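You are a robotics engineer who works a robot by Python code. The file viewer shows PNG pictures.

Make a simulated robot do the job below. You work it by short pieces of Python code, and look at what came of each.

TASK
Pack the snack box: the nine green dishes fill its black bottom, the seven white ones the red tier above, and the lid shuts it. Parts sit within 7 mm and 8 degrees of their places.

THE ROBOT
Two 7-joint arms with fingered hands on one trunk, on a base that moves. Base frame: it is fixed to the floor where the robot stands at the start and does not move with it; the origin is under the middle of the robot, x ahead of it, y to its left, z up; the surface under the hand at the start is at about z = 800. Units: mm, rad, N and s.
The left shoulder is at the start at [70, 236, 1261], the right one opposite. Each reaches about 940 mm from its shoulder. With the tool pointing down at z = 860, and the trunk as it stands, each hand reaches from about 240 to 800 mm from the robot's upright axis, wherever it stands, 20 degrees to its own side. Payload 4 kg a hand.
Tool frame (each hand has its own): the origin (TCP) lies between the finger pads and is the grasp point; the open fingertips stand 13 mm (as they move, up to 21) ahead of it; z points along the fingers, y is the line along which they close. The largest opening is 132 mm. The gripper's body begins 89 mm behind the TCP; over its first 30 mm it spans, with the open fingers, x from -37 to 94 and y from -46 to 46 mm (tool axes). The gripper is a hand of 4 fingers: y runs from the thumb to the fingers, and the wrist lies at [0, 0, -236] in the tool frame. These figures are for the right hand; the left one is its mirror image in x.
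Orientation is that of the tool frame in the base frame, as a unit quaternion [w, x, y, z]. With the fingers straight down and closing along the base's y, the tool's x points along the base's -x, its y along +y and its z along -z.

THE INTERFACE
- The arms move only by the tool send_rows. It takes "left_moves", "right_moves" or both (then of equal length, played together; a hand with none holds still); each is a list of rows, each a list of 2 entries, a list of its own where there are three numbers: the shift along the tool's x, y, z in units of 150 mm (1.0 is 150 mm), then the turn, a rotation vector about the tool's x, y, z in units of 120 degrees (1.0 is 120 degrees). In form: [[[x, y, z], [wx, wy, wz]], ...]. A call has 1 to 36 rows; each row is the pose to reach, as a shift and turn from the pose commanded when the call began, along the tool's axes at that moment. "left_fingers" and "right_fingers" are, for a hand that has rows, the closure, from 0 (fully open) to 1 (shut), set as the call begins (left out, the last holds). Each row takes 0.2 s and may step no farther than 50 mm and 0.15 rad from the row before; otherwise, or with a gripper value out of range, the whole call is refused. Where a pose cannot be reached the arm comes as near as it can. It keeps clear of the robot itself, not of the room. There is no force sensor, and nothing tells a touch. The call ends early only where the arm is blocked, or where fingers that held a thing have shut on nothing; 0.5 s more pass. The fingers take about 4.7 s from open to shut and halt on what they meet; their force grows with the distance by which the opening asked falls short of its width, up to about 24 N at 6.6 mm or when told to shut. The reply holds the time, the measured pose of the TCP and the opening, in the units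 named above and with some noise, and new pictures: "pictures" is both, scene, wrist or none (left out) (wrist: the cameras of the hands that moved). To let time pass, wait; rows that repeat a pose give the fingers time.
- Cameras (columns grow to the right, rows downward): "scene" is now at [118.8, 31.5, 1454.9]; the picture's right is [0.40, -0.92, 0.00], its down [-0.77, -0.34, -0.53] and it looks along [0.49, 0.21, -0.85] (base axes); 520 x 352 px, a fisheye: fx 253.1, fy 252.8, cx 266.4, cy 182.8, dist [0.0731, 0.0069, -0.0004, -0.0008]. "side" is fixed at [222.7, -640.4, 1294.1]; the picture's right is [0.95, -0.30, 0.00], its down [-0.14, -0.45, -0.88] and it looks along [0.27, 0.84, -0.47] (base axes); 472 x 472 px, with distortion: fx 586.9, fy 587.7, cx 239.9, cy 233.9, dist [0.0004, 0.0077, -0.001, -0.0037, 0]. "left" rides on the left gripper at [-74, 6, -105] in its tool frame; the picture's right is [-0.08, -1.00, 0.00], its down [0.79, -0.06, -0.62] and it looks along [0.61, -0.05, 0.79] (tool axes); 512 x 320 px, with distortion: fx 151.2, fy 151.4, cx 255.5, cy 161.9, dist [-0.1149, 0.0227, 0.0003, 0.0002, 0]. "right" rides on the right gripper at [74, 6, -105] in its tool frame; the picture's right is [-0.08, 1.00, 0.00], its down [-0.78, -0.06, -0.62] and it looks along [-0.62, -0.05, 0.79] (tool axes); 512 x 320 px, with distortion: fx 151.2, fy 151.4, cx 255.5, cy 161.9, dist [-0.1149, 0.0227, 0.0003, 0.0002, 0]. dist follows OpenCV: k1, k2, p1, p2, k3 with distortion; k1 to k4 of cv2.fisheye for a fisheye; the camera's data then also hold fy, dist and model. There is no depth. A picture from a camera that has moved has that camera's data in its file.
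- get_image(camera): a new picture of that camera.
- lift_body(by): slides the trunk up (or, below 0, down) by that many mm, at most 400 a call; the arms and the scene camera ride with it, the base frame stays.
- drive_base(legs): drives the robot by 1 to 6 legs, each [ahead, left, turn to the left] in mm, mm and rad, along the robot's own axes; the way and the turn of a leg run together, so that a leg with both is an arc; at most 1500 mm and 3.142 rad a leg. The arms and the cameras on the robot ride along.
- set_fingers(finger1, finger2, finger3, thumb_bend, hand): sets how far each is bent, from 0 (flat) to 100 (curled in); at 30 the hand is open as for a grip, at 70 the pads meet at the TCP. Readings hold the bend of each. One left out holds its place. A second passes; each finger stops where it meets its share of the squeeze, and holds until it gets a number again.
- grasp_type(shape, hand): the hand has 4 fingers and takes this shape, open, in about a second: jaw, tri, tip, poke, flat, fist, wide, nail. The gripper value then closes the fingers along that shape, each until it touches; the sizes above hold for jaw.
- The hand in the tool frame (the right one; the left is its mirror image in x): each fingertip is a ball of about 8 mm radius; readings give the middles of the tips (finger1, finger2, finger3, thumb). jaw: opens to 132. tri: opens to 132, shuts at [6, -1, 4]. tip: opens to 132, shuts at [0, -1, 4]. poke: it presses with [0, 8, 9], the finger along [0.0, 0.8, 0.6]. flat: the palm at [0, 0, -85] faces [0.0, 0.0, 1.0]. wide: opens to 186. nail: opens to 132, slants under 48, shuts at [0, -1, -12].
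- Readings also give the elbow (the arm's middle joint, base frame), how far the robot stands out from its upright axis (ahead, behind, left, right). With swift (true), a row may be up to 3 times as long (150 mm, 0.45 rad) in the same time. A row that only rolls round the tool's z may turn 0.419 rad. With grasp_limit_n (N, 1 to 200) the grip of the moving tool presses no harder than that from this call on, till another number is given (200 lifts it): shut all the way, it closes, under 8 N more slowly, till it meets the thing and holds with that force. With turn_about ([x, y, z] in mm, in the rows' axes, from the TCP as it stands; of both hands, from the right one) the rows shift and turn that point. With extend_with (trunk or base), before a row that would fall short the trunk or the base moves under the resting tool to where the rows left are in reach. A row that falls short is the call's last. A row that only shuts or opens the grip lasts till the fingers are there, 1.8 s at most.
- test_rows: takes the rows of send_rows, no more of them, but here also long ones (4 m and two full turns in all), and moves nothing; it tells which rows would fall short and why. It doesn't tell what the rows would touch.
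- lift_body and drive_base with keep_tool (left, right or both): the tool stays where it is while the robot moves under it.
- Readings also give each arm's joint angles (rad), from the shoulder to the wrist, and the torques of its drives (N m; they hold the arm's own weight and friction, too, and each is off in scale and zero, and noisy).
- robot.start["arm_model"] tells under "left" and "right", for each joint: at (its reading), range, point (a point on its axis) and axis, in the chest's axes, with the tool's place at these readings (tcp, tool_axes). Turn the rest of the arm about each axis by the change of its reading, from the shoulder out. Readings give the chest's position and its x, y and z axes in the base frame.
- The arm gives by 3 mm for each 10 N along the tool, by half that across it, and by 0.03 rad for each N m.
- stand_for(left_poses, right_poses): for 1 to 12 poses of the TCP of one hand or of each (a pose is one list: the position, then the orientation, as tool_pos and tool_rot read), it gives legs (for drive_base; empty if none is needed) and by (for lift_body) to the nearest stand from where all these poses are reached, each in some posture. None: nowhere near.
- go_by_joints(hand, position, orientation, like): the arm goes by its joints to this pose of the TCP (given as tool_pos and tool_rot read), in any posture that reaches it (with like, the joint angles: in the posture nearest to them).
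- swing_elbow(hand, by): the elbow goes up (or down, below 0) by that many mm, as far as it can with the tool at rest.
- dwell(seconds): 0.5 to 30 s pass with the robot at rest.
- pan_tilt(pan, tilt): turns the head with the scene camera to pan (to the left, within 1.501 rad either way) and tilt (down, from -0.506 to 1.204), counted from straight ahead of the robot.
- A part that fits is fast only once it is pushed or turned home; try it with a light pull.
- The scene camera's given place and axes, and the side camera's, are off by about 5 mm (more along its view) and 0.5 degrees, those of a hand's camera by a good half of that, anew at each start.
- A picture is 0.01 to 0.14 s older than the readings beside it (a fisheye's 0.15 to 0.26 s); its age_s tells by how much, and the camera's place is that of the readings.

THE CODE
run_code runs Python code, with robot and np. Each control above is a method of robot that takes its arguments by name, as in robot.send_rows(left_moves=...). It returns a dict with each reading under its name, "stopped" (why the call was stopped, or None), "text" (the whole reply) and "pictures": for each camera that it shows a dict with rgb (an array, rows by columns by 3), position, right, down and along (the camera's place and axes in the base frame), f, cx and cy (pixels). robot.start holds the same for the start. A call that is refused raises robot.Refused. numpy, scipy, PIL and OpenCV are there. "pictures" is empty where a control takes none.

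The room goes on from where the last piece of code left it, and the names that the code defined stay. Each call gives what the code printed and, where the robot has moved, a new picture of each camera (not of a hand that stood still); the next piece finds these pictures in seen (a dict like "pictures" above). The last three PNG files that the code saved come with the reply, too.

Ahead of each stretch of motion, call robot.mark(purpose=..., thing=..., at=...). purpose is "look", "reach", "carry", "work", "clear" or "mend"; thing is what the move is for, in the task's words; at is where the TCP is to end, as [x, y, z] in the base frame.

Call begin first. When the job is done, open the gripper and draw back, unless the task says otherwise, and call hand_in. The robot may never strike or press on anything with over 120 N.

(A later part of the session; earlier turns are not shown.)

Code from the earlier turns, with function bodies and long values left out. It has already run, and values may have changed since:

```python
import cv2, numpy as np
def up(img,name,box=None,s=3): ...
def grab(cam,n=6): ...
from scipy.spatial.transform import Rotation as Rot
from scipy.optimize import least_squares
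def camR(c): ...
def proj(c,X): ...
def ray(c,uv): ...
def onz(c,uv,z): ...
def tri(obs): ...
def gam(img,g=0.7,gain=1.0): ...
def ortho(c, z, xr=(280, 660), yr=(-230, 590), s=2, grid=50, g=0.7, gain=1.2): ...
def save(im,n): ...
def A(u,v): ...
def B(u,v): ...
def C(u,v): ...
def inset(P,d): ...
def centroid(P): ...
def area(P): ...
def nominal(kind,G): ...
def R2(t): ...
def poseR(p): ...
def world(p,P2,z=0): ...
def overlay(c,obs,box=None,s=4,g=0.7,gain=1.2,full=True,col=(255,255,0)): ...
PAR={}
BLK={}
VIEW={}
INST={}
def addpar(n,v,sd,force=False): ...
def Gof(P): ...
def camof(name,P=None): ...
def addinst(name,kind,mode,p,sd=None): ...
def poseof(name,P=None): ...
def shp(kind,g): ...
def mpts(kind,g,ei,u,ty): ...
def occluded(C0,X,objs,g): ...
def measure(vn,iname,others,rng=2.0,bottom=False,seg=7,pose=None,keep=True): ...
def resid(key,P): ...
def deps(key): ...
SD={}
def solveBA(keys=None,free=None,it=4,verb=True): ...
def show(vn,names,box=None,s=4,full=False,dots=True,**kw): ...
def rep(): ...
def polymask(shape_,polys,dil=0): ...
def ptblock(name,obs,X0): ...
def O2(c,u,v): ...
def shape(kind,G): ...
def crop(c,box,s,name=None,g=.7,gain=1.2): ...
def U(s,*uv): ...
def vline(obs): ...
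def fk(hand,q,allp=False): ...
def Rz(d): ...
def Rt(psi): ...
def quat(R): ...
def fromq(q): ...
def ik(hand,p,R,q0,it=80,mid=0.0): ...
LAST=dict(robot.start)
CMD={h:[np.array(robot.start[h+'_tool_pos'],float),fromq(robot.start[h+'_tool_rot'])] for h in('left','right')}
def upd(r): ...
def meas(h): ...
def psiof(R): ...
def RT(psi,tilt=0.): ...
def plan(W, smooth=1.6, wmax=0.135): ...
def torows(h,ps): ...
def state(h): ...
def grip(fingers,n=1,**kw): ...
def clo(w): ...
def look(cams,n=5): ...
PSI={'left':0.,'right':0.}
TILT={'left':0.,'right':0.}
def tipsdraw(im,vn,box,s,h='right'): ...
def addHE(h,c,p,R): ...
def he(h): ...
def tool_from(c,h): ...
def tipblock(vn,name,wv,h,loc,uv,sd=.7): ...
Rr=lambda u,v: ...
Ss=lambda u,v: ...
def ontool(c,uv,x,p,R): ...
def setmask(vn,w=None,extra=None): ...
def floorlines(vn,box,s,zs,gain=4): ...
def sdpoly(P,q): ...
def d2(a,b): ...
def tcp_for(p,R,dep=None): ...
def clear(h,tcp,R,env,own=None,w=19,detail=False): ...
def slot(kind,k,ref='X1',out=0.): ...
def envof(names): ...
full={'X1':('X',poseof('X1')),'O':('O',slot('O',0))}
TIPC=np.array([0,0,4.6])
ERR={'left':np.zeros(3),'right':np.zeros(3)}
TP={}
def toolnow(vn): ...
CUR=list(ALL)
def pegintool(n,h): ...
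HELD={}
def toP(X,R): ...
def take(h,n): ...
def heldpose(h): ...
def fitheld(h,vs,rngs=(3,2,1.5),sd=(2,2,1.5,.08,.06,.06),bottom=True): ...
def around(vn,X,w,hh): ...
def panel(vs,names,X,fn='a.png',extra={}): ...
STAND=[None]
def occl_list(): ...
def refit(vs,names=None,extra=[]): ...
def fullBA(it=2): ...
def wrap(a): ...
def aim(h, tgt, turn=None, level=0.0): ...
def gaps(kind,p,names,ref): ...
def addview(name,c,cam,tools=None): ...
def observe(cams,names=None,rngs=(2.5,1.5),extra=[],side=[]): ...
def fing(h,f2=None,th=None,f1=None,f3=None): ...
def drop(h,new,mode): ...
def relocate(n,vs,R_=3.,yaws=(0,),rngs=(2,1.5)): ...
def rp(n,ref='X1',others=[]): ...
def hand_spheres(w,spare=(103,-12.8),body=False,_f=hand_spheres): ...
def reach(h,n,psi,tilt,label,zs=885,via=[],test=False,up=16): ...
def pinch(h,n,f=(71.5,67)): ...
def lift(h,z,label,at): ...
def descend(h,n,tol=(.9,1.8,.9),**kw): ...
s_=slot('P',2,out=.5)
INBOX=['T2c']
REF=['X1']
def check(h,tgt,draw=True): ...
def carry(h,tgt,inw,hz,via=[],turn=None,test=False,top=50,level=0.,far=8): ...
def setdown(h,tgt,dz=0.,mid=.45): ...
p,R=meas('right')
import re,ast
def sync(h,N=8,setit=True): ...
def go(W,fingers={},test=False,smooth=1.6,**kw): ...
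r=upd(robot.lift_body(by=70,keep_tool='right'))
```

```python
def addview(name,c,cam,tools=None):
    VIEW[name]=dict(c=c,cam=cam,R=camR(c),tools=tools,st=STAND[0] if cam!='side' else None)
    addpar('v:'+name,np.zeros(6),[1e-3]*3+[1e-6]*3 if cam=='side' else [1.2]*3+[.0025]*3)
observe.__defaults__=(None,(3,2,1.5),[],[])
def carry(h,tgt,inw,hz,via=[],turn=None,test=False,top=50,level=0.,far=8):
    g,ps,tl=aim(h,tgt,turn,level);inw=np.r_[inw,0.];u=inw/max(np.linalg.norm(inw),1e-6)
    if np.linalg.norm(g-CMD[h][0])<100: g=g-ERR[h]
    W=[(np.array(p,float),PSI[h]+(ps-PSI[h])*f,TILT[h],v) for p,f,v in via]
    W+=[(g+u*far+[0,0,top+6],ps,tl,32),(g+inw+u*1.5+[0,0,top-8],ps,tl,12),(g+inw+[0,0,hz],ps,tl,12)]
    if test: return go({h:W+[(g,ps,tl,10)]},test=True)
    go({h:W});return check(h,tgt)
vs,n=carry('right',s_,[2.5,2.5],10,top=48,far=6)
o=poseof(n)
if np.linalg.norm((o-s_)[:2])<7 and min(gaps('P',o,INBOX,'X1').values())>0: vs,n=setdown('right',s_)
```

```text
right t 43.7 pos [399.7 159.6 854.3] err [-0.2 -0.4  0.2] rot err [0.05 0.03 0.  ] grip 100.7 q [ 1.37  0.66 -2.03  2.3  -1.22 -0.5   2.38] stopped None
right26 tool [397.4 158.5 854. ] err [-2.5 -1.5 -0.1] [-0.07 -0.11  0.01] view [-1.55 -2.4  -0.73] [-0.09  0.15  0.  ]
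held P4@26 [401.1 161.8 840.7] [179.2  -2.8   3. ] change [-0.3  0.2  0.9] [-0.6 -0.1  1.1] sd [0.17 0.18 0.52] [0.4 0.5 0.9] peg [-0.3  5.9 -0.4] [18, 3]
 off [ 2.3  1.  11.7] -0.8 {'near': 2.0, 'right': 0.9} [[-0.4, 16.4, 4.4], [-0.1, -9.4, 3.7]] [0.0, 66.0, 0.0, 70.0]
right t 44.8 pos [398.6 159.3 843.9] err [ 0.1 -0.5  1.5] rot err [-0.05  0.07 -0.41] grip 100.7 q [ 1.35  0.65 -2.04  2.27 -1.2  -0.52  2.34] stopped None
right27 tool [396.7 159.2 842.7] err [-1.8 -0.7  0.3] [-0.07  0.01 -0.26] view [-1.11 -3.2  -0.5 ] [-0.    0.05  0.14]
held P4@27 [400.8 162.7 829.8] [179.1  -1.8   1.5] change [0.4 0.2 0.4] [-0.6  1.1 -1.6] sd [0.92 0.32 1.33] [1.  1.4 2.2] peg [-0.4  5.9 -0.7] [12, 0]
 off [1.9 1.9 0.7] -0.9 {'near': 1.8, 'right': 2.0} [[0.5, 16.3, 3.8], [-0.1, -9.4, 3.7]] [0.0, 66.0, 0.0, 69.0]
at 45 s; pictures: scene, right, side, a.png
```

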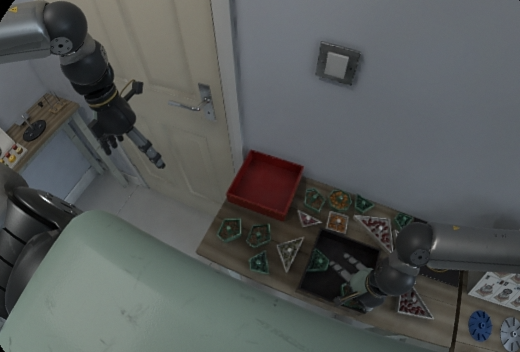

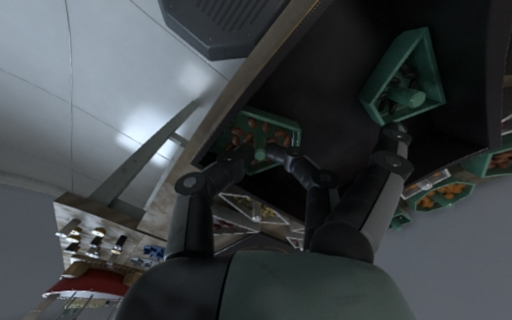

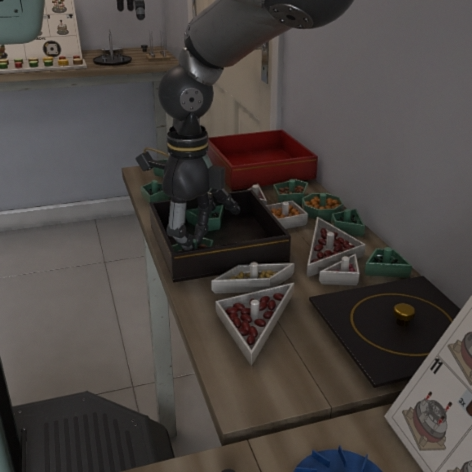

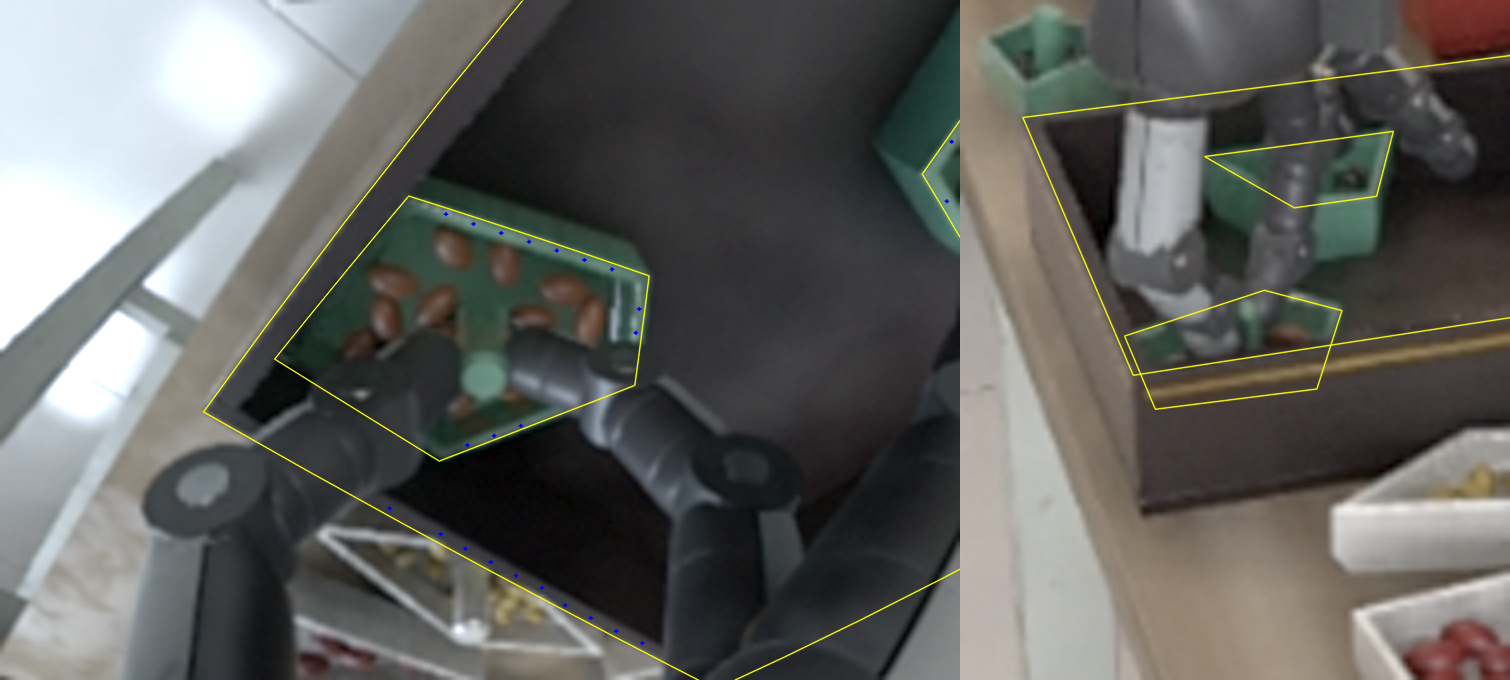

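```python
s=open('fit2.py').read()
s=s.replace("bad=(L[:,1]<L[:,2]*1.0) if not fr else (L[:,1]<L[:,0]*.6)","bad=(L[:,1]<L[:,2]*1.1)")
open('fit2.py','w').write(s);exec(s[s.find("def measure("):s.find("def resid(")])
for rng in (2,1.5):
    measure(vs[0],'X1',occl_list(),rng);refit([vs[0]])
print(toolnow(vs[0])[0]);n=fitheld('right',vs);print((poseof(n)-s_)[:3])
def nudge(h,tgt,dz=0.):
    g,ps,tl=aim(h,tgt);go({h:[(g-ERR[h]+[0,0,dz],ps,tl,3)]},smooth=.8);return check(h,tgt)
def release(h,new,tgt,label,mode='box',f=None):
    robot.mark(purpose='clear',thing=label,at=(CMD[h][0]+[0,0,40]).round(1).tolist())
    y=HELD[h]['t'][1]
    fing(h,*(f or (63.3-y/1.65,65.8+y/1.65)));drop(h,new,mode)
    vs=observe([h,'side'],names=[n for n in CUR if n!=new]);print('score',relocate(new,vs,2));INBOX.append(new);TG[new]=tgt
    o=poseof(new);print('PLACED',new,'off',(o[:3]-tgt[:3]).round(1),round(wrap(np.degrees(o[3]-tgt[3])),1),gaps(new[0],o,INBOX[:-1],REF[0]),'peg',pegintool(new,h));panel(vs,[REF[0]]+INBOX,o[:3]);return vs
TG={'T2c':slot('T',1)}
vs,n=nudge('right',s_)
vs=release('right','P4c',s_,'green pentagon dish',f=(61.5,66))
```

```text
[396.99794496 159.33760621 842.60867739]
held P4@27 [400.8 162.8 829.8] [179.4  -1.3   0.8] change [-0.2 -0.   0.1] [ 0.3  0.5 -0.7] sd [0.91 0.32 1.33] [1.  1.4 2.2] peg [-0.2  5.5 -0.9] [12, 0]
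[2.03628702 2.07353286 0.73737959]
right t 45.4 pos [397.6 158.7 843.2] err [0.8 0.6 1.5] rot err [-0.05  0.07  0.19] grip 100.6 q [ 1.35  0.66 -2.04  2.28 -1.2  -0.52  2.32] stopped None
right28 tool [395.6 157.7 842.8] err [-1.2 -0.4  1.1] [-0.11  0.01  0.08] view [-0.49 -1.86 -2.44] [-0.02  0.04  0.08]
held P4@28 [399.3 161.5 830.1] [-179.7   -1.1    0.5] change [-0.1  0.2  0.1] [-0.1  0.2 -0.3] sd [0.91 0.31 1.33] [1.  1.5 2.2] peg [ 0.   5.6 -1. ] [12, 0]
 off [0.5 0.7 1. ] 0.2 {'near': 1.1, 'right': 1.1} [[0.2, 15.7, 5.2], [-0.1, -9.4, 3.7]] [0.0, 66.0, 0.0, 70.0]
fingers [0.0, 61.0, 0.0, 66.0] [[23.5, 103.0, -13.0], [0.4, 22.9, 5.1], [-23.0, 106.9, -15.3], [0.1, -16.3, 4.2]] pos [395.9, 157.2, 842.4] None
right29 tool [395.1 157.5 841.8] err [-1.6 -0.7  0.2] [-0.15  0.08  0.07] view [-0.87 -2.26 -1.53] [-0.1   0.07  0.14]
score 10.6
PLACED P4c off [1.  0.4 0. ] 0.9 {'near': 1.5, 'right': 0.7} peg [-0.8  5.9 -0.9]
at 47 s; pictures: scene, right, side, a.png
```

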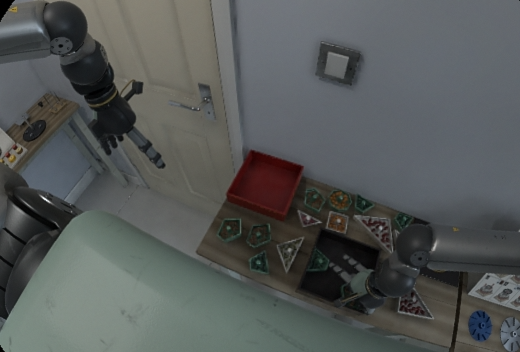

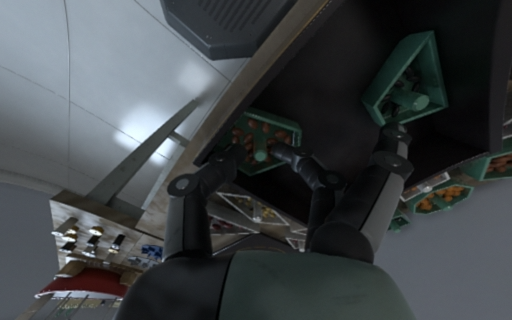

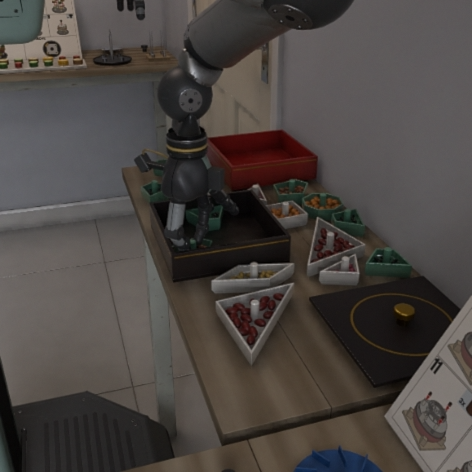

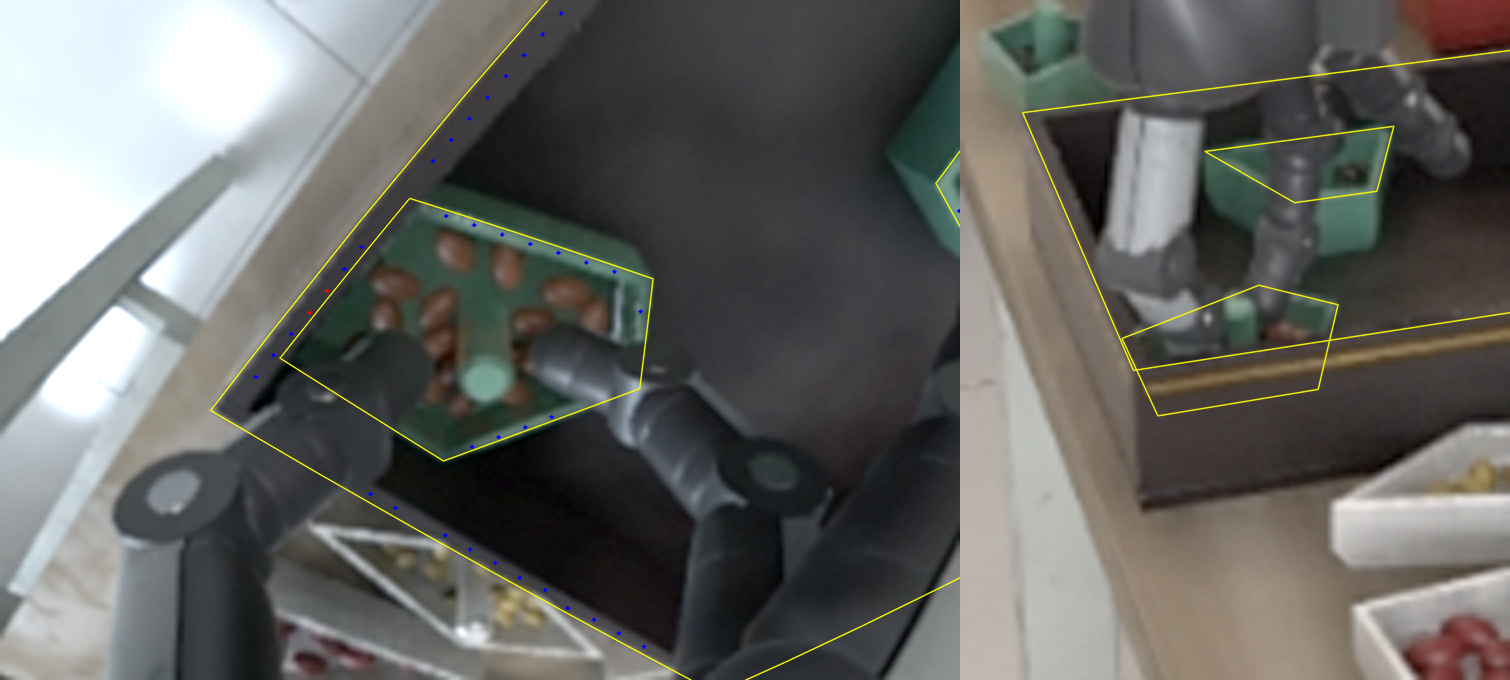

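```python
vq=look(['scene'])[0];print(vq)
ims=[crop(VIEW['scene0']['c'],(200,0,270,70),8),crop(VIEW['scene9']['c'],(310,0,380,70),8),crop(VIEW[vq]['c'],(305,30,375,100),8)]
save(np.hstack(ims),'a.png')
def scan(h,n,tgt,envp,rels,tilts,own):
    o=poseof(n);env=envof(CUR)
    for rel in rels:
        row=[]
        for t in tilts:
            a=RT(np.degrees(o[3])+rel,t);b=RT(np.degrees(tgt[3])+rel,t)
            c1=clear(h,tcp_for(o,a),a,env,n);c2=clear(h,tcp_for(tgt,b),b,envp,own);row.append('%5.1f %-6s%d|%5.1f %-3s%d'%(c1+c2))
        print(rel,'psi %4.0f'%wrap(np.degrees(o[3])+rel),'  '.join(row))
DEP=3.4
scan('right','T4',slot('T',3),full,range(140,211,5),(-12,-6,0,6),'T3')
```

```text
scene30
140 psi   27   1.2 B2    2| -6.3 X1 2    3.7 B2    2| -3.6 X1 2    3.0 wall  4| -1.1 X1 2   -5.1 wall  4|  0.6 X1 1
145 psi   32   2.8 B2    2| -3.9 X1 2    4.6 B2    2| -2.8 X1 2    2.8 wall  4| -0.9 X1 2   -4.7 wall  4|  1.2 X1 2
150 psi   37   7.2 wall  1| -1.8 X1 2    5.9 wall  1| -0.7 X1 2    2.6 wall  4|  0.5 X1 2   -4.2 wall  4|  2.1 X1 2
155 psi   42   6.0 wall  1| -0.1 X1 2    4.7 wall  1|  1.0 X1 2    2.5 wall  4|  1.2 X1 3   -3.7 wall  4|  0.1 X1 3
160 psi   47   4.8 wall  1|  0.6 X1 2    3.7 wall  1|  1.2 X1 3    2.3 wall  4| -1.1 X1 3   -3.1 wall  4| -3.4 X1 3
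165 psi   52   3.7 wall  1|  0.9 X1 2    2.7 wall  1|  1.2 X1 3    1.6 wall  1| -1.1 X1 3   -2.4 wall  4| -3.6 X1 3
170 psi   57   2.7 wall  1|  0.6 X1 2    1.8 wall  1|  1.4 X1 3    0.8 wall  1| -0.9 X1 3   -1.7 wall  4| -3.4 X1 3
175 psi   62   1.7 wall  1| -0.3 X1 2    0.9 wall  1|  1.5 X1 2    0.1 wall  1|  0.5 X1 3   -1.0 wall  4| -1.5 X1 3
180 psi   67   0.9 wall  1| -1.6 X1 2    0.2 wall  1|  0.3 X1 2   -0.4 wall  1|  2.0 X1 2   -1.1 wall  1|  0.3 X1 3
185 psi   72   0.1 wall  1| -2.0 X1 2   -0.4 wall  1| -1.1 X1 2   -0.9 wall  1|  0.5 X1 2   -1.4 wall  1|  1.5 X1 3
190 psi   77  -0.5 wall  1|  3.2 P3 1   -0.9 wall  1|  3.2 P3 1   -1.3 wall  1|  3.2 P3 1   -1.7 wall  1|  2.3 X1 3
195 psi   82  -1.1 wall  1|  3.0 P3 1   -1.3 wall  1|  3.0 P3 1   -1.5 wall  1|  3.0 P3 1   -1.8 wall  1|  2.4 X1 3
200 psi   87  -1.5 wall  1|  2.7 X1 0   -1.6 wall  1|  2.9 P3 1   -1.7 wall  1|  2.9 P3 1   -1.8 wall  1|  2.0 X1 3
205 psi   92  -1.8 wall  1|  0.3 X1 0   -1.7 wall  1|  1.6 X1 0   -1.7 wall  1|  2.1 X1 3   -1.6 wall  1|  1.0 X1 3
210 psi   97  -2.0 wall  1| -1.9 X1 0   -1.8 wall  1| -0.7 X1 0   -1.6 wall  1|  0.5 X1 3   -1.4 wall  1| -0.7 X1 3
at 47 s; pictures: a.png
```

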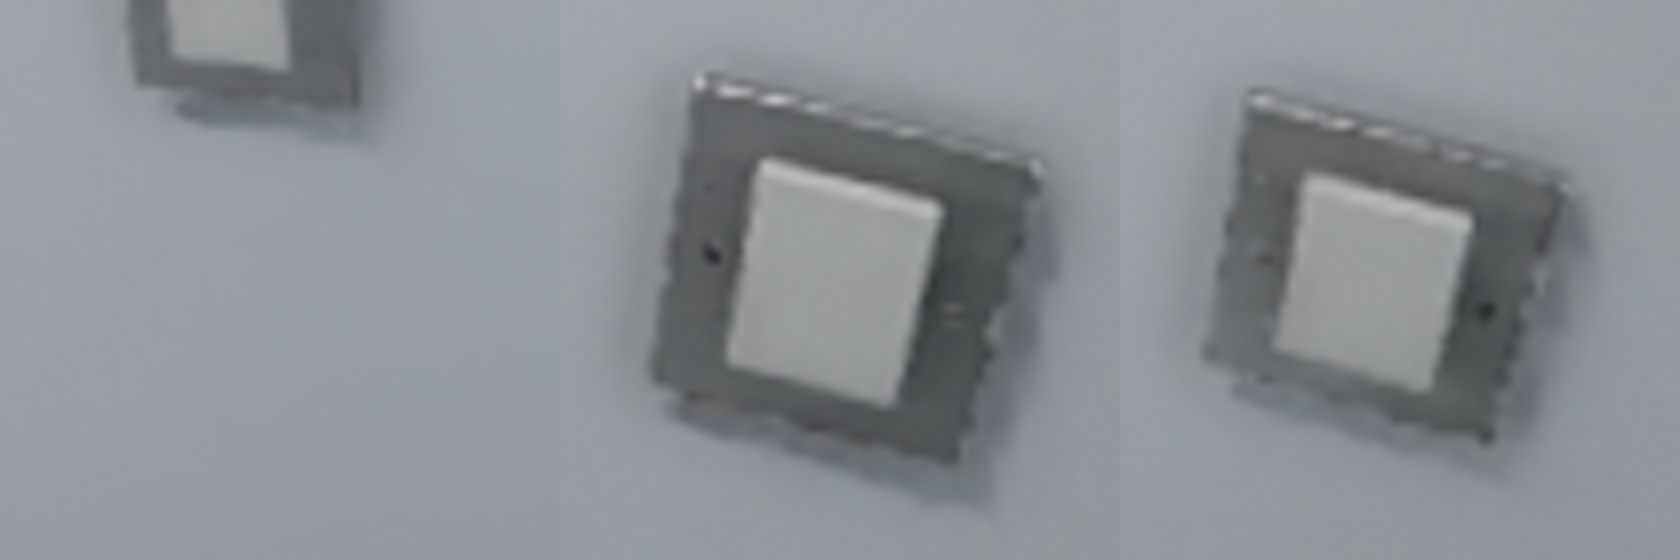

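```python
setmask(vq)
for rng in(2.5,1.5):
    for k in CUR: measure(vq,k,CUR,rng)
    refit([vq])
for a,b,c_ in [((137,87),(88,380),(83,362)),((358,107),(397,464),(373,443))]:
    print(tri([(camof('scene0'),U(8,*a)+[200,0]),(camof('scene9'),U(8,*b)+[310,0]),(camof(vq),U(8,*c_)+[305,30])]))
pp=np.degrees(poseof('T4')[3])+163;print(pp,poseof('T4'))
reach('right','T4',pp,-8,'',test=True)
```

```text
(array([ 732.64776737,  442.40054935, 1197.80795137]), [array([ 0.1, -0.2]), array([-0.3,  0.3]), array([0.1, 0. ])])
(array([ 734.99524668,  358.09227897, 1197.94681748]), [array([-0.1,  0.2]), array([0.4, 0. ]), array([-0.2, -0.2])])
49.78071395176336 [689.84672438  57.07183035 822.39283923  -1.97604932   0.           0.        ]
21 rows every row is in reach
at 47 s; pictures: scene, side
```

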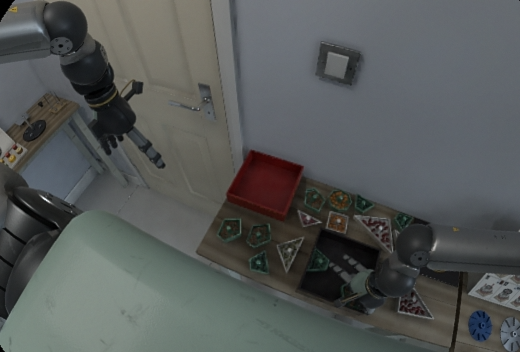

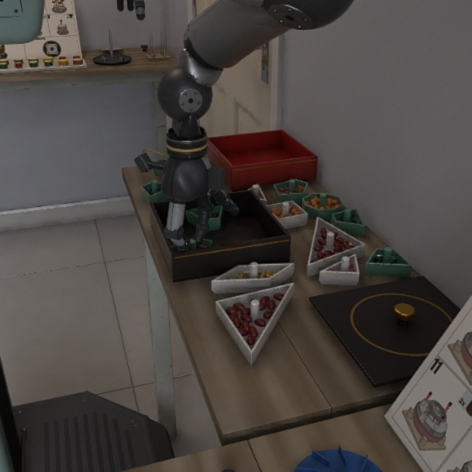

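```python
def setyo(h,gap=2.3): TIPC[1]=float(np.clip(LAST[h+'_fingertips'][3][1]+15.3+gap,-3,3))
setyo('right');print(TIPC)
vs=reach('right','T4',pp,-8,'green trapezoid dish');rp('P4c');rp('T2c');print(poseof('T4'),pegintool('T4','right'),LAST['right_fingertips'])
panel(vs,['T4'],poseof('T4')[:3])
```

```text
[0.  1.3 4.6]
right t 50.7 pos [691.8  55.3 857. ] err [ 1.4 -0.4 -0.2] rot err [0.05 0.06 0.02] grip 108.1 q [ 1.57  0.7  -2.11  1.47 -0.88  0.06 -0.08] stopped None
right31 tool [690.2  55.  857.2] err [-0.3 -0.8 -0.1] [0.08 0.11 0.02] view [0.2  0.37 0.04] [0.02 0.07 0.01]
P4c [399.9 161.3 829. ] [-179.2    0.     0. ] {'near': 1.5, 'right': 0.8}
T2c [456.5 278.6 829. ] [90.1  0.   0. ] {'left': 2.3}
[689.91298085  56.84176892 822.39283923  -1.97284833   0.           0.        ] [ 1.7  1.3 21. ] [[23.5, 103.0, -13.0], [0.4, 22.9, 5.1], [-23.0, 106.9, -15.3], [0.1, -16.3, 4.2]]
at 51 s; pictures: scene, right, side, a.png
```

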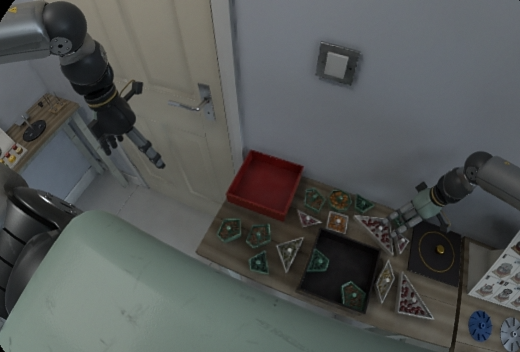

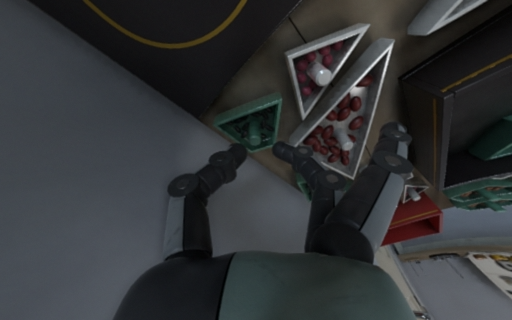

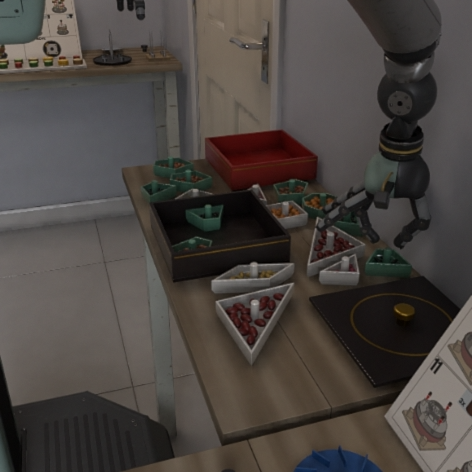

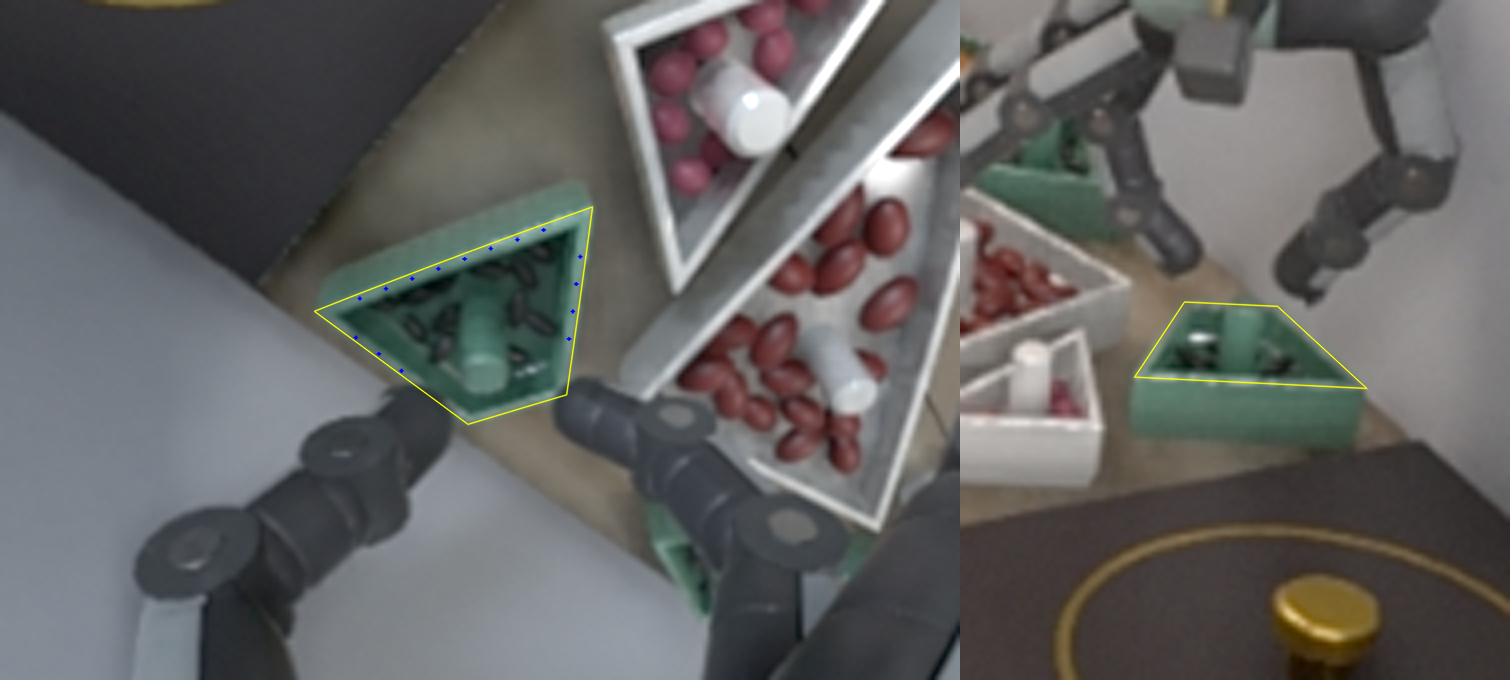

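```python
fullBA();toolnow(vs[0]);rp('P4c');rp('T2c');print(poseof('X1'))
DEP=3.2
vs=descend('right','T4',tol=(1.1,1.8,1.0))
def sep(h): t=LAST[h+'_fingertips'];return t[1][1]-t[3][1]
def pinch(h,n,f=(80,68)):
    fing(h,*f,0,0)
    for i in range(2):
        if sep(h)>25.4: upd(robot.dwell(seconds=.5));print(' waited',LAST[h+'_fingertips'][1::2],LAST[h+'_bend'])
    vs=observe([h,'side'],names=[k for k in CUR if k!=n]);take(h,n);HELD[h]['t'][1]=LAST[h+'_fingertips'][3][1]+15;HELD[h]['n']=n[:2] if n[1:2].isdigit() else n[:1]
    print(' sep',round(sep(h),1));n=fitheld(h,vs,sd=(2,2,.5,.08,.02,.02));panel(vs,[n],poseof(n)[:3]);return vs,n
e=pegintool('T4','right')
if abs(e[0])<1.4 and e[2]<2.5: vs,n=pinch('right','T4')
```

```text
n 4817 med|r| 0.36 out 0.01
G {'L': 180.64, 'd': 1.24, 'a': 38.12, 'h': 23.17, 'W': 191.99, 'H': 50.41, 'tw': 5.5, 't': 2.7, 'cb': 2.19} [0.29 0.04 0.07 0.21 0.18 0.21 0.   0.   0.15]
Z [799.57   7.29   4.    50.    54.  ] [0.51 0.07 0.07 4.   5.  ]
scene [4.49 0.56 0.47] [ 0.29  0.52 -0.16] sd [0.7  0.76 0.81] [0.07 0.08 0.08]
side [1.98 2.43 3.28] [ 0.13 -0.05 -0.1 ] sd [0.73 0.49 0.85] [0.02 0.06 0.04]
left [ 2.21  2.03 -3.38] [-0.01  0.25 -0.16] sd [0.81 0.83 0.92] [0.12 0.1  0.11]
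right [ 1.47 -0.4  -2.35] [-0.18 -0.04 -0.13] sd [0.26 0.34 0.49] [0.04 0.05 0.05]
st [-0.   -0.03 -0.18] [-0.03 -0.07 -0.01]
P4c [399.5 161.2 830. ] [-179.2    0.     0. ] {'near': 1.0, 'right': 0.9}
T2c [456.6 278.6 830. ] [90.1  0.   0. ] {'left': 2.8}
[454.00780475 215.76184345 849.9758407    0.00190963   0.           0.        ]
right t 52.0 pos [690.7  54.5 839.5] err [-0.3 -0.6  1.7] rot err [0.16 0.11 0.02] grip 108.1 q [ 1.52  0.68 -2.12  1.43 -0.86  0.06 -0.1 ] stopped None
right32 tool [690.8  55.1 839.3] err [-0.2  0.   1.5] [ 0.07 -0.05 -0.07] view [-0.19 -0.08 -0.1 ] [ 0.09 -0.06  0.04]
 peg [-0.6  0.8  3. ] [[-0.1, 22.6, 5.0], [0.1, -16.3, 4.2]]
right t 52.8 pos [691.5  55.3 839. ] err [-0.1  0.2  2.7] rot err [0.26 0.16 0.03] grip 108.1 q [ 1.52  0.68 -2.11  1.42 -0.86  0.06 -0.1 ] stopped None
right33 tool [692.   54.7 839.1] err [ 0.4 -0.5  2.8] [ 0.14  0.12 -0.04] view [-0.02  0.75  0.18] [ 0.07 -0.09  0.05]
 peg [-0.3  2.   2.8] [[-0.2, 23.8, 4.7], [0.1, -16.3, 4.2]]
still off [0.19286004 0.70304437 1.32036174]
at 53 s; pictures: scene, right, side
```

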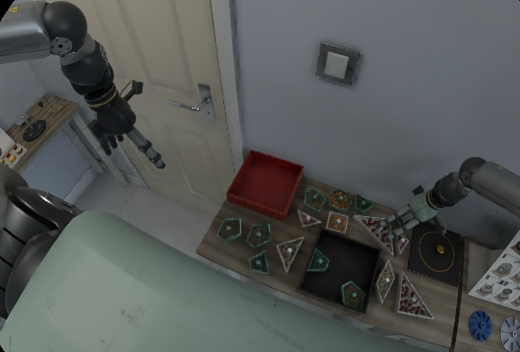

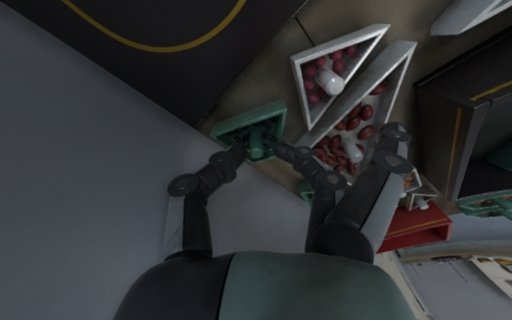

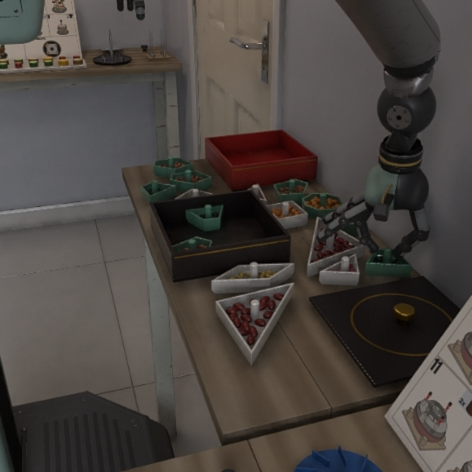

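```python
H0={'right':np.r_[1.95,-.3,-1.9,np.radians([-.17,-.05,-.14])],'left':PAR['c:left'].copy()}
def toolnow(vn):
    v=VIEW[vn];h=v['cam'];P=dict(PAR);P['c:'+h]=PAR['c:'+h]-H0[h]
    p,R=tool_from(camof(vn,P),h);TP[h]=(p,R);ERR[h]=p-CMD[h][0]
    return p,R
def perview(n):
    base=PAR['o:'+n].copy()
    for k in [k for k in BLK if k[1]==n and len(BLK[k]['u'])>=6]:
        v=PAR['v:'+k[0]].copy();solveBA([q for q in BLK if q[0]==k[0] and '@' not in q[1]],['o:'+n,'v:'+k[0]],it=3,verb=False)
        d=PAR['o:'+n]-base;print(' ',k[0],len(BLK[k]['u']),d[:2].round(1),np.degrees(d[2]).round(1),SD['o:'+n][:2].round(1));PAR['o:'+n][:]=base;PAR['v:'+k[0]][:]=v
perview('X1');perview('T2c')
go({'right':[(CMD['right'][0]+[0,0,1.2],PSI['right'],TILT['right'],3)]},smooth=.5)
vs,n=pinch('right','T4')
```

```text
scene0 24 [0.2 0.4] -0.0 [0.4 0.3]
  side0 36 [0.1 0.1] -0.0 [0.3 0.2]
  right0 17 [-0.5  0.3] -0.0 [0.5 0.3]
  left0 31 [0.7 0. ] -0.0 [0.3 0.2]
  scene1 28 [0.2 0.4] 0.1 [0.4 0.3]
  right2 8 [0. 1.] 0.1 [0.4 1.7]
  right9 54 [-0.4  0.4] -0.1 [0.1 0.1]
  left9 22 [ 0.7 -1.3] -0.7 [0.3 0.4]
  scene9 19 [ 0.8 -0.8] -0.0 [0.6 0.2]
  right10 63 [ 0.  -0.1] -0.1 [0.1 0.2]
  right11 64 [ 0.1 -0.1] -0.1 [0.1 0.2]
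  right12 65 [ 0.  -0.2] -0.1 [0.1 0.1]
  right13 64 [ 0.  -0.2] -0.1 [0.1 0.2]
  right14 64 [-0.  -0.1] -0.1 [0.1 0.2]
  right15 67 [ 0.2 -0.2] -0.1 [0.1 0.1]
  right16 25 [ 0.  -0.1] 0.1 [0.5 0.2]
  scene16 24 [ 0.  -0.4] -0.0 [0.3 0.2]
  right17 26 [0.5 0.1] -0.0 [0.3 0.3]
  right18 27 [0.6 0.1] 0.0 [0.3 0.3]
  right19 24 [ 0.2 -0. ] 0.1 [0.4 0.3]
  right20 25 [0.5 0.2] -0.0 [0.3 0.3]
  right21 25 [0.6 0.2] -0.1 [0.3 0.3]
  right22 26 [0.7 0.1] 0.1 [0.3 0.3]
  right23 24 [ 0.4 -0.2] 0.2 [0.5 0.3]
  right24 28 [0.  0.1] -0.2 [0.1 0.1]
  right25 29 [0.1 0.1] -0.2 [0.1 0.1]
  right26 37 [-1.1  0.1] -0.2 [0.3 0.1]
  right27 66 [-0.1  0.1] 0.1 [0.1 0.1]
  right28 64 [-0.1 -0. ] 0.2 [0.1 0.1]
  right29 63 [-0.1  0.1] 0.2 [0.1 0.1]
  scene30 17 [-0.  -0.7] -0.0 [0.3 0.5]
  right31 20 [-0.1 -2.1] 0.1 [0.1 0.4]
  scene31 26 [-0.  -0.4] -0.1 [0.3 0.3]
  right32 18 [ 0.2 -2.6] 0.0 [0.1 0.5]
  right33 18 [ 0.2 -2.6] 0.0 [0.1 0.5]
  right15 8 [-0.8  0.7] 0.4 [0.1 0.1]
  side15 6 [-0.5 -0.3] 0.7 [0.6 0.6]
  scene16 7 [0.4 0.3] 0.5 [0.4 0.3]
  right24 14 [0. 0.] 0.1 [0.1 0.1]
  right25 14 [-0. -0.] 0.1 [0.1 0.1]
  right26 18 [-0.  -0.1] 0.1 [0.2 0.1]
  right27 16 [ 0.1 -0.1] 0.0 [0.1 0.1]
  right28 14 [0.1 0.1] -0.1 [0.1 0.1]
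  right29 15 [ 0.1 -0. ] 0.0 [0.1 0.1]
  scene30 6 [ 0.6 -0.9] 0.9 [0.6 0.6]
  scene31 8 [ 0.1 -0.3] 1.5 [0.5 0.4]
right t 53.1 pos [691.2  55.5 839.1] err [-0.4  0.4  1.6] rot err [0.26 0.16 0.03] grip 108.1 q [ 1.52  0.68 -2.11  1.42 -0.86  0.06 -0.1 ] stopped None
fingers [0.0, 63.0, 0.0, 68.0] [[23.5, 103.0, -13.0], [-0.1, 19.9, 6.1], [-23.0, 106.9, -15.3], [-0.3, -13.4, 3.7]] pos [692.3, 55.2, 835.9] None
 waited [[0.3, 19.1, 5.8], [-0.3, -13.4, 3.7]] [0.0, 63.0, 0.0, 68.0]
 waited [[0.3, 19.1, 5.8], [-0.3, -13.4, 3.7]] [0.0, 63.0, 0.0, 68.0]
right34 tool [692.3  53.5 837.8] err [ 0.7 -1.6  0.4] [ 0.03 -0.06 -0.08] view [-1.33  0.13  1.09] [ 0.07 -0.08  0.1 ]
 sep 32.5
held T4@34 [691.   57.  822.5] [-113.1    0.4   -0.1] change [-1.   1.4 -0.2] [ 0.1  0.4 -0.1] sd [0.2  0.17 0.3 ] [0.5 0.8 0.7] peg [-1.5  3.2  1.8] [13, 10]
at 55 s; pictures: scene, right, side, a.png
```

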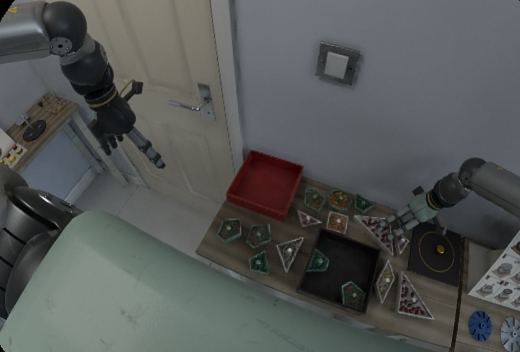

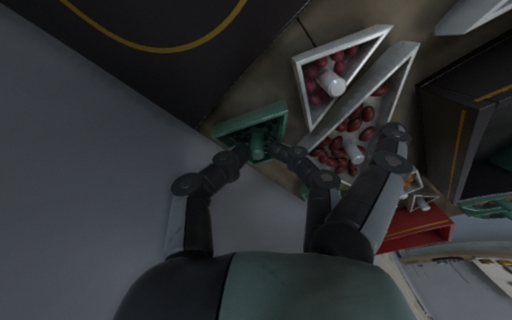

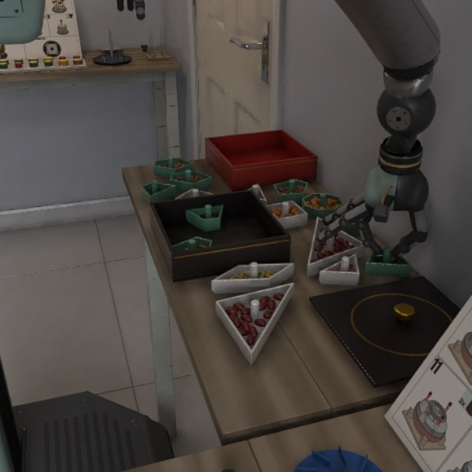

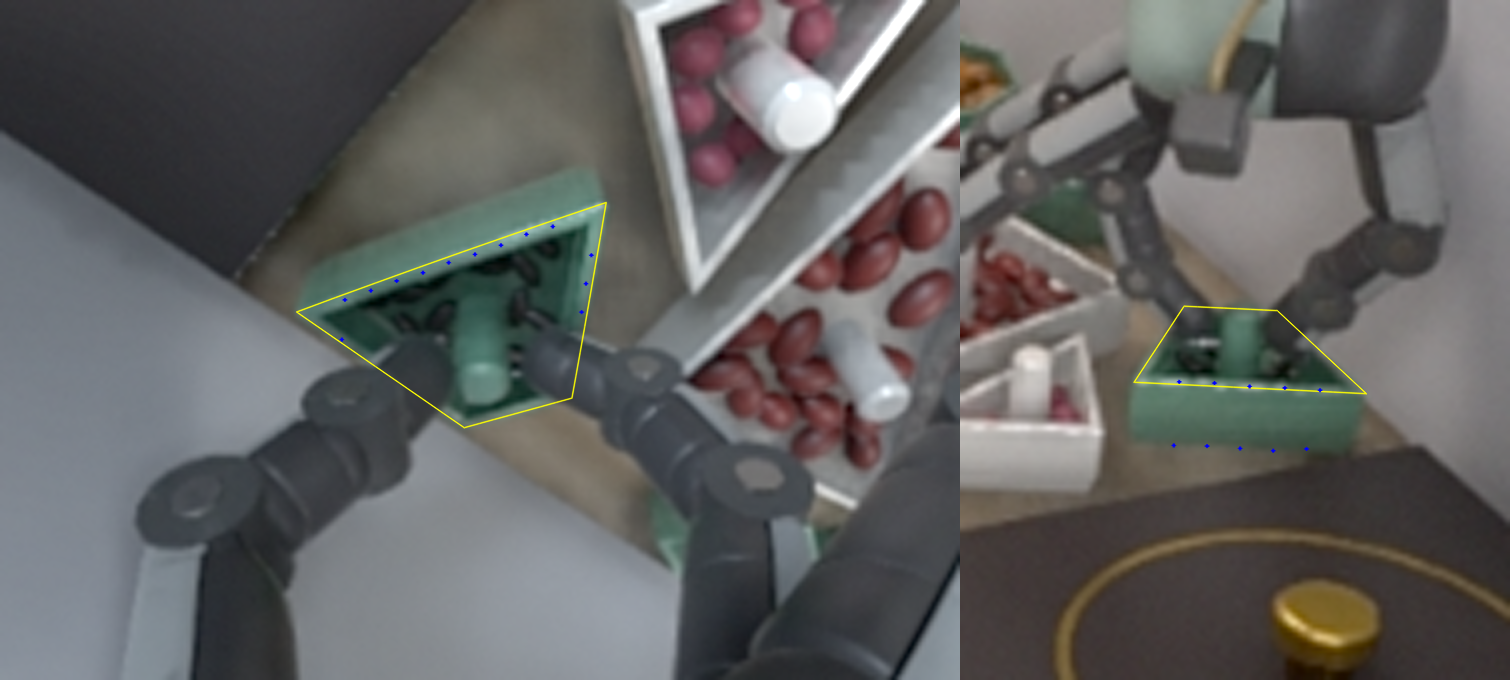

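```python
fing('right',80)
if sep('right')>25.4: upd(robot.dwell(seconds=.5));print(' waited',LAST['right_fingertips'],LAST['right_bend'])
vs=observe(['right','side']);n=fitheld('right',vs,sd=(2,2,.5,.08,.02,.02));panel(vs,[n],poseof(n)[:3]);print(sep('right'))
```

```text
fingers [0.0, 68.0, 0.0, 68.0] [[23.5, 103.0, -13.0], [0.1, 12.3, 4.8], [-23.0, 106.9, -15.3], [-0.4, -13.8, 4.5]] pos [691.8, 54.8, 836.7] None
 waited [[23.5, 103.0, -13.0], [0.1, 12.3, 4.8], [-23.0, 106.9, -15.3], [-0.4, -13.8, 4.5]] [0.0, 68.0, 0.0, 68.0]
right35 tool [692.3  53.5 837.6] err [ 0.7 -1.6  0.1] [ 0.04 -0.04 -0.09] view [-1.36  0.11  1.15] [ 0.08 -0.08  0.11]
held T4@35 [692.2  55.8 822.5] [-112.9    0.9    0.6] change [ 1.2 -1.2  0.2] [0.2 0.4 0.7] sd [0.2  0.17 0.31] [0.5 0.8 0.8] peg [-1.4  1.4  1.6] [12, 11]
26.1
at 57 s; pictures: scene, side, a.png
```

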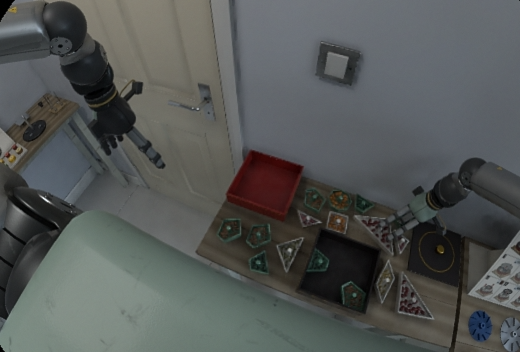

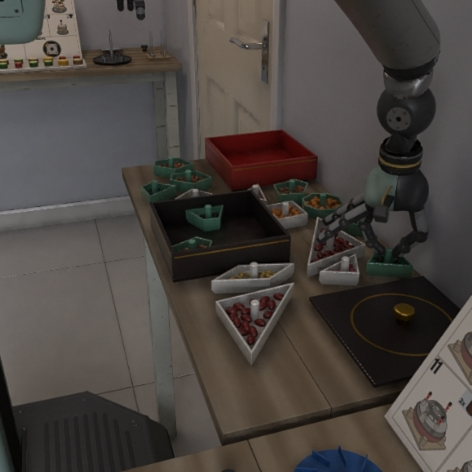

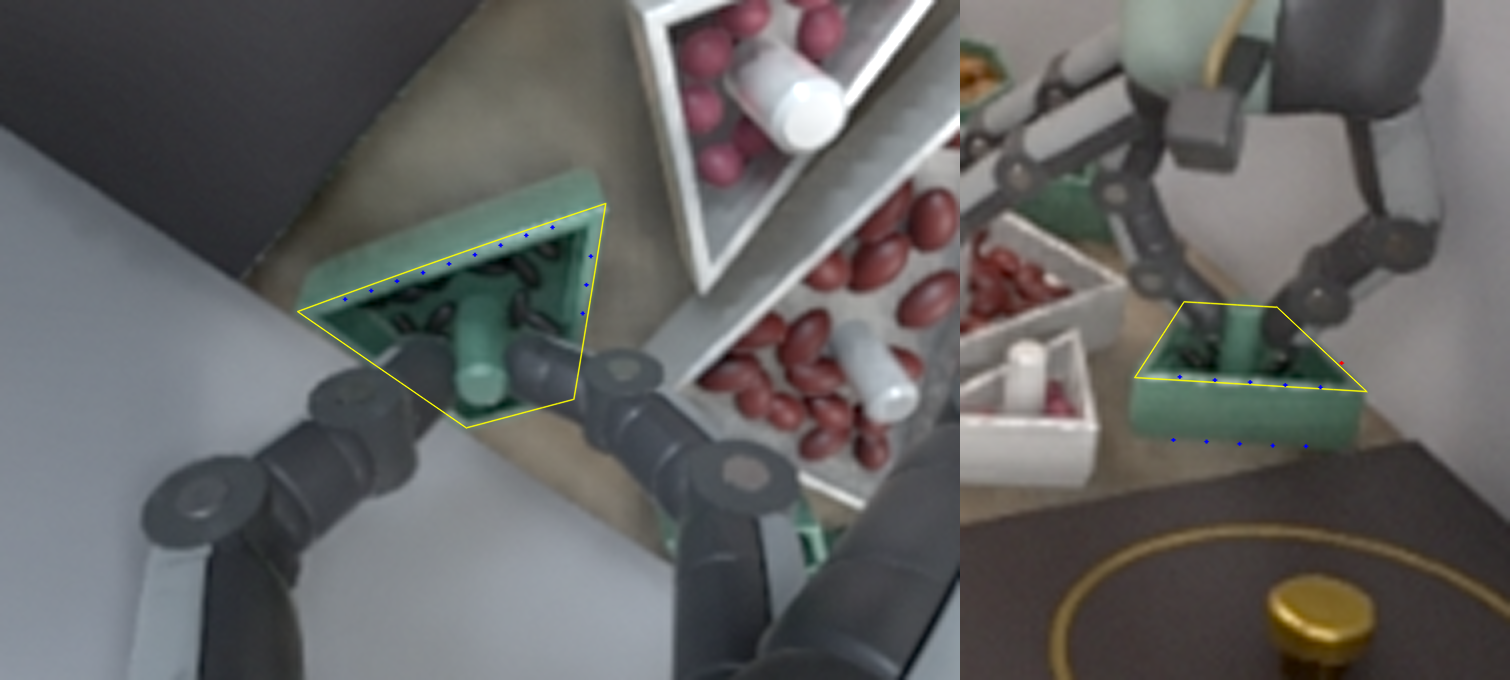

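```python
s_=slot('T',3,out=.6)
vs,n=lift('right',885,'green trapezoid dish',s_[:3]+[0,0,15]);panel(vs,[n],poseof(n)[:3]);print(sep('right'),gaps('T',s_,INBOX,'X1'))
carry('right',s_,[2,2.5],26,via=[([590,105,900],.5,30)],test=True)
```

```text
right t 58.3 pos [691.7  54.4 885.5] err [ 0.1 -0.7  0.5] rot err [ 0.15 -0.15  0.01] grip 105.4 q [ 1.61  0.73 -2.08  1.51 -0.94  0.07 -0.08] stopped None
right36 tool [692.3  53.5 886.3] err [ 0.7 -1.6  1.3] [ 0.08 -0.11 -0.13] view [-0.72  1.18 -1.47] [ 0.   -0.03  0.05]
[[0.1, 12.3, 4.8], [-0.4, -13.8, 4.5]]
held T4@36 [692.5  55.8 871.7] [-113.8    2.3   -1.5] change [ 0.4 -0.   0.4] [-0.9  1.4 -2. ] sd [0.19 0.16 0.42] [0.5 1.1 0.8] peg [-1.1  1.2  1.1] [13, 11]
26.1 {'right': 0.8, 'P4c': 2.6}
15 rows every row is in reach
at 58 s; pictures: scene, right, side, a.png
```

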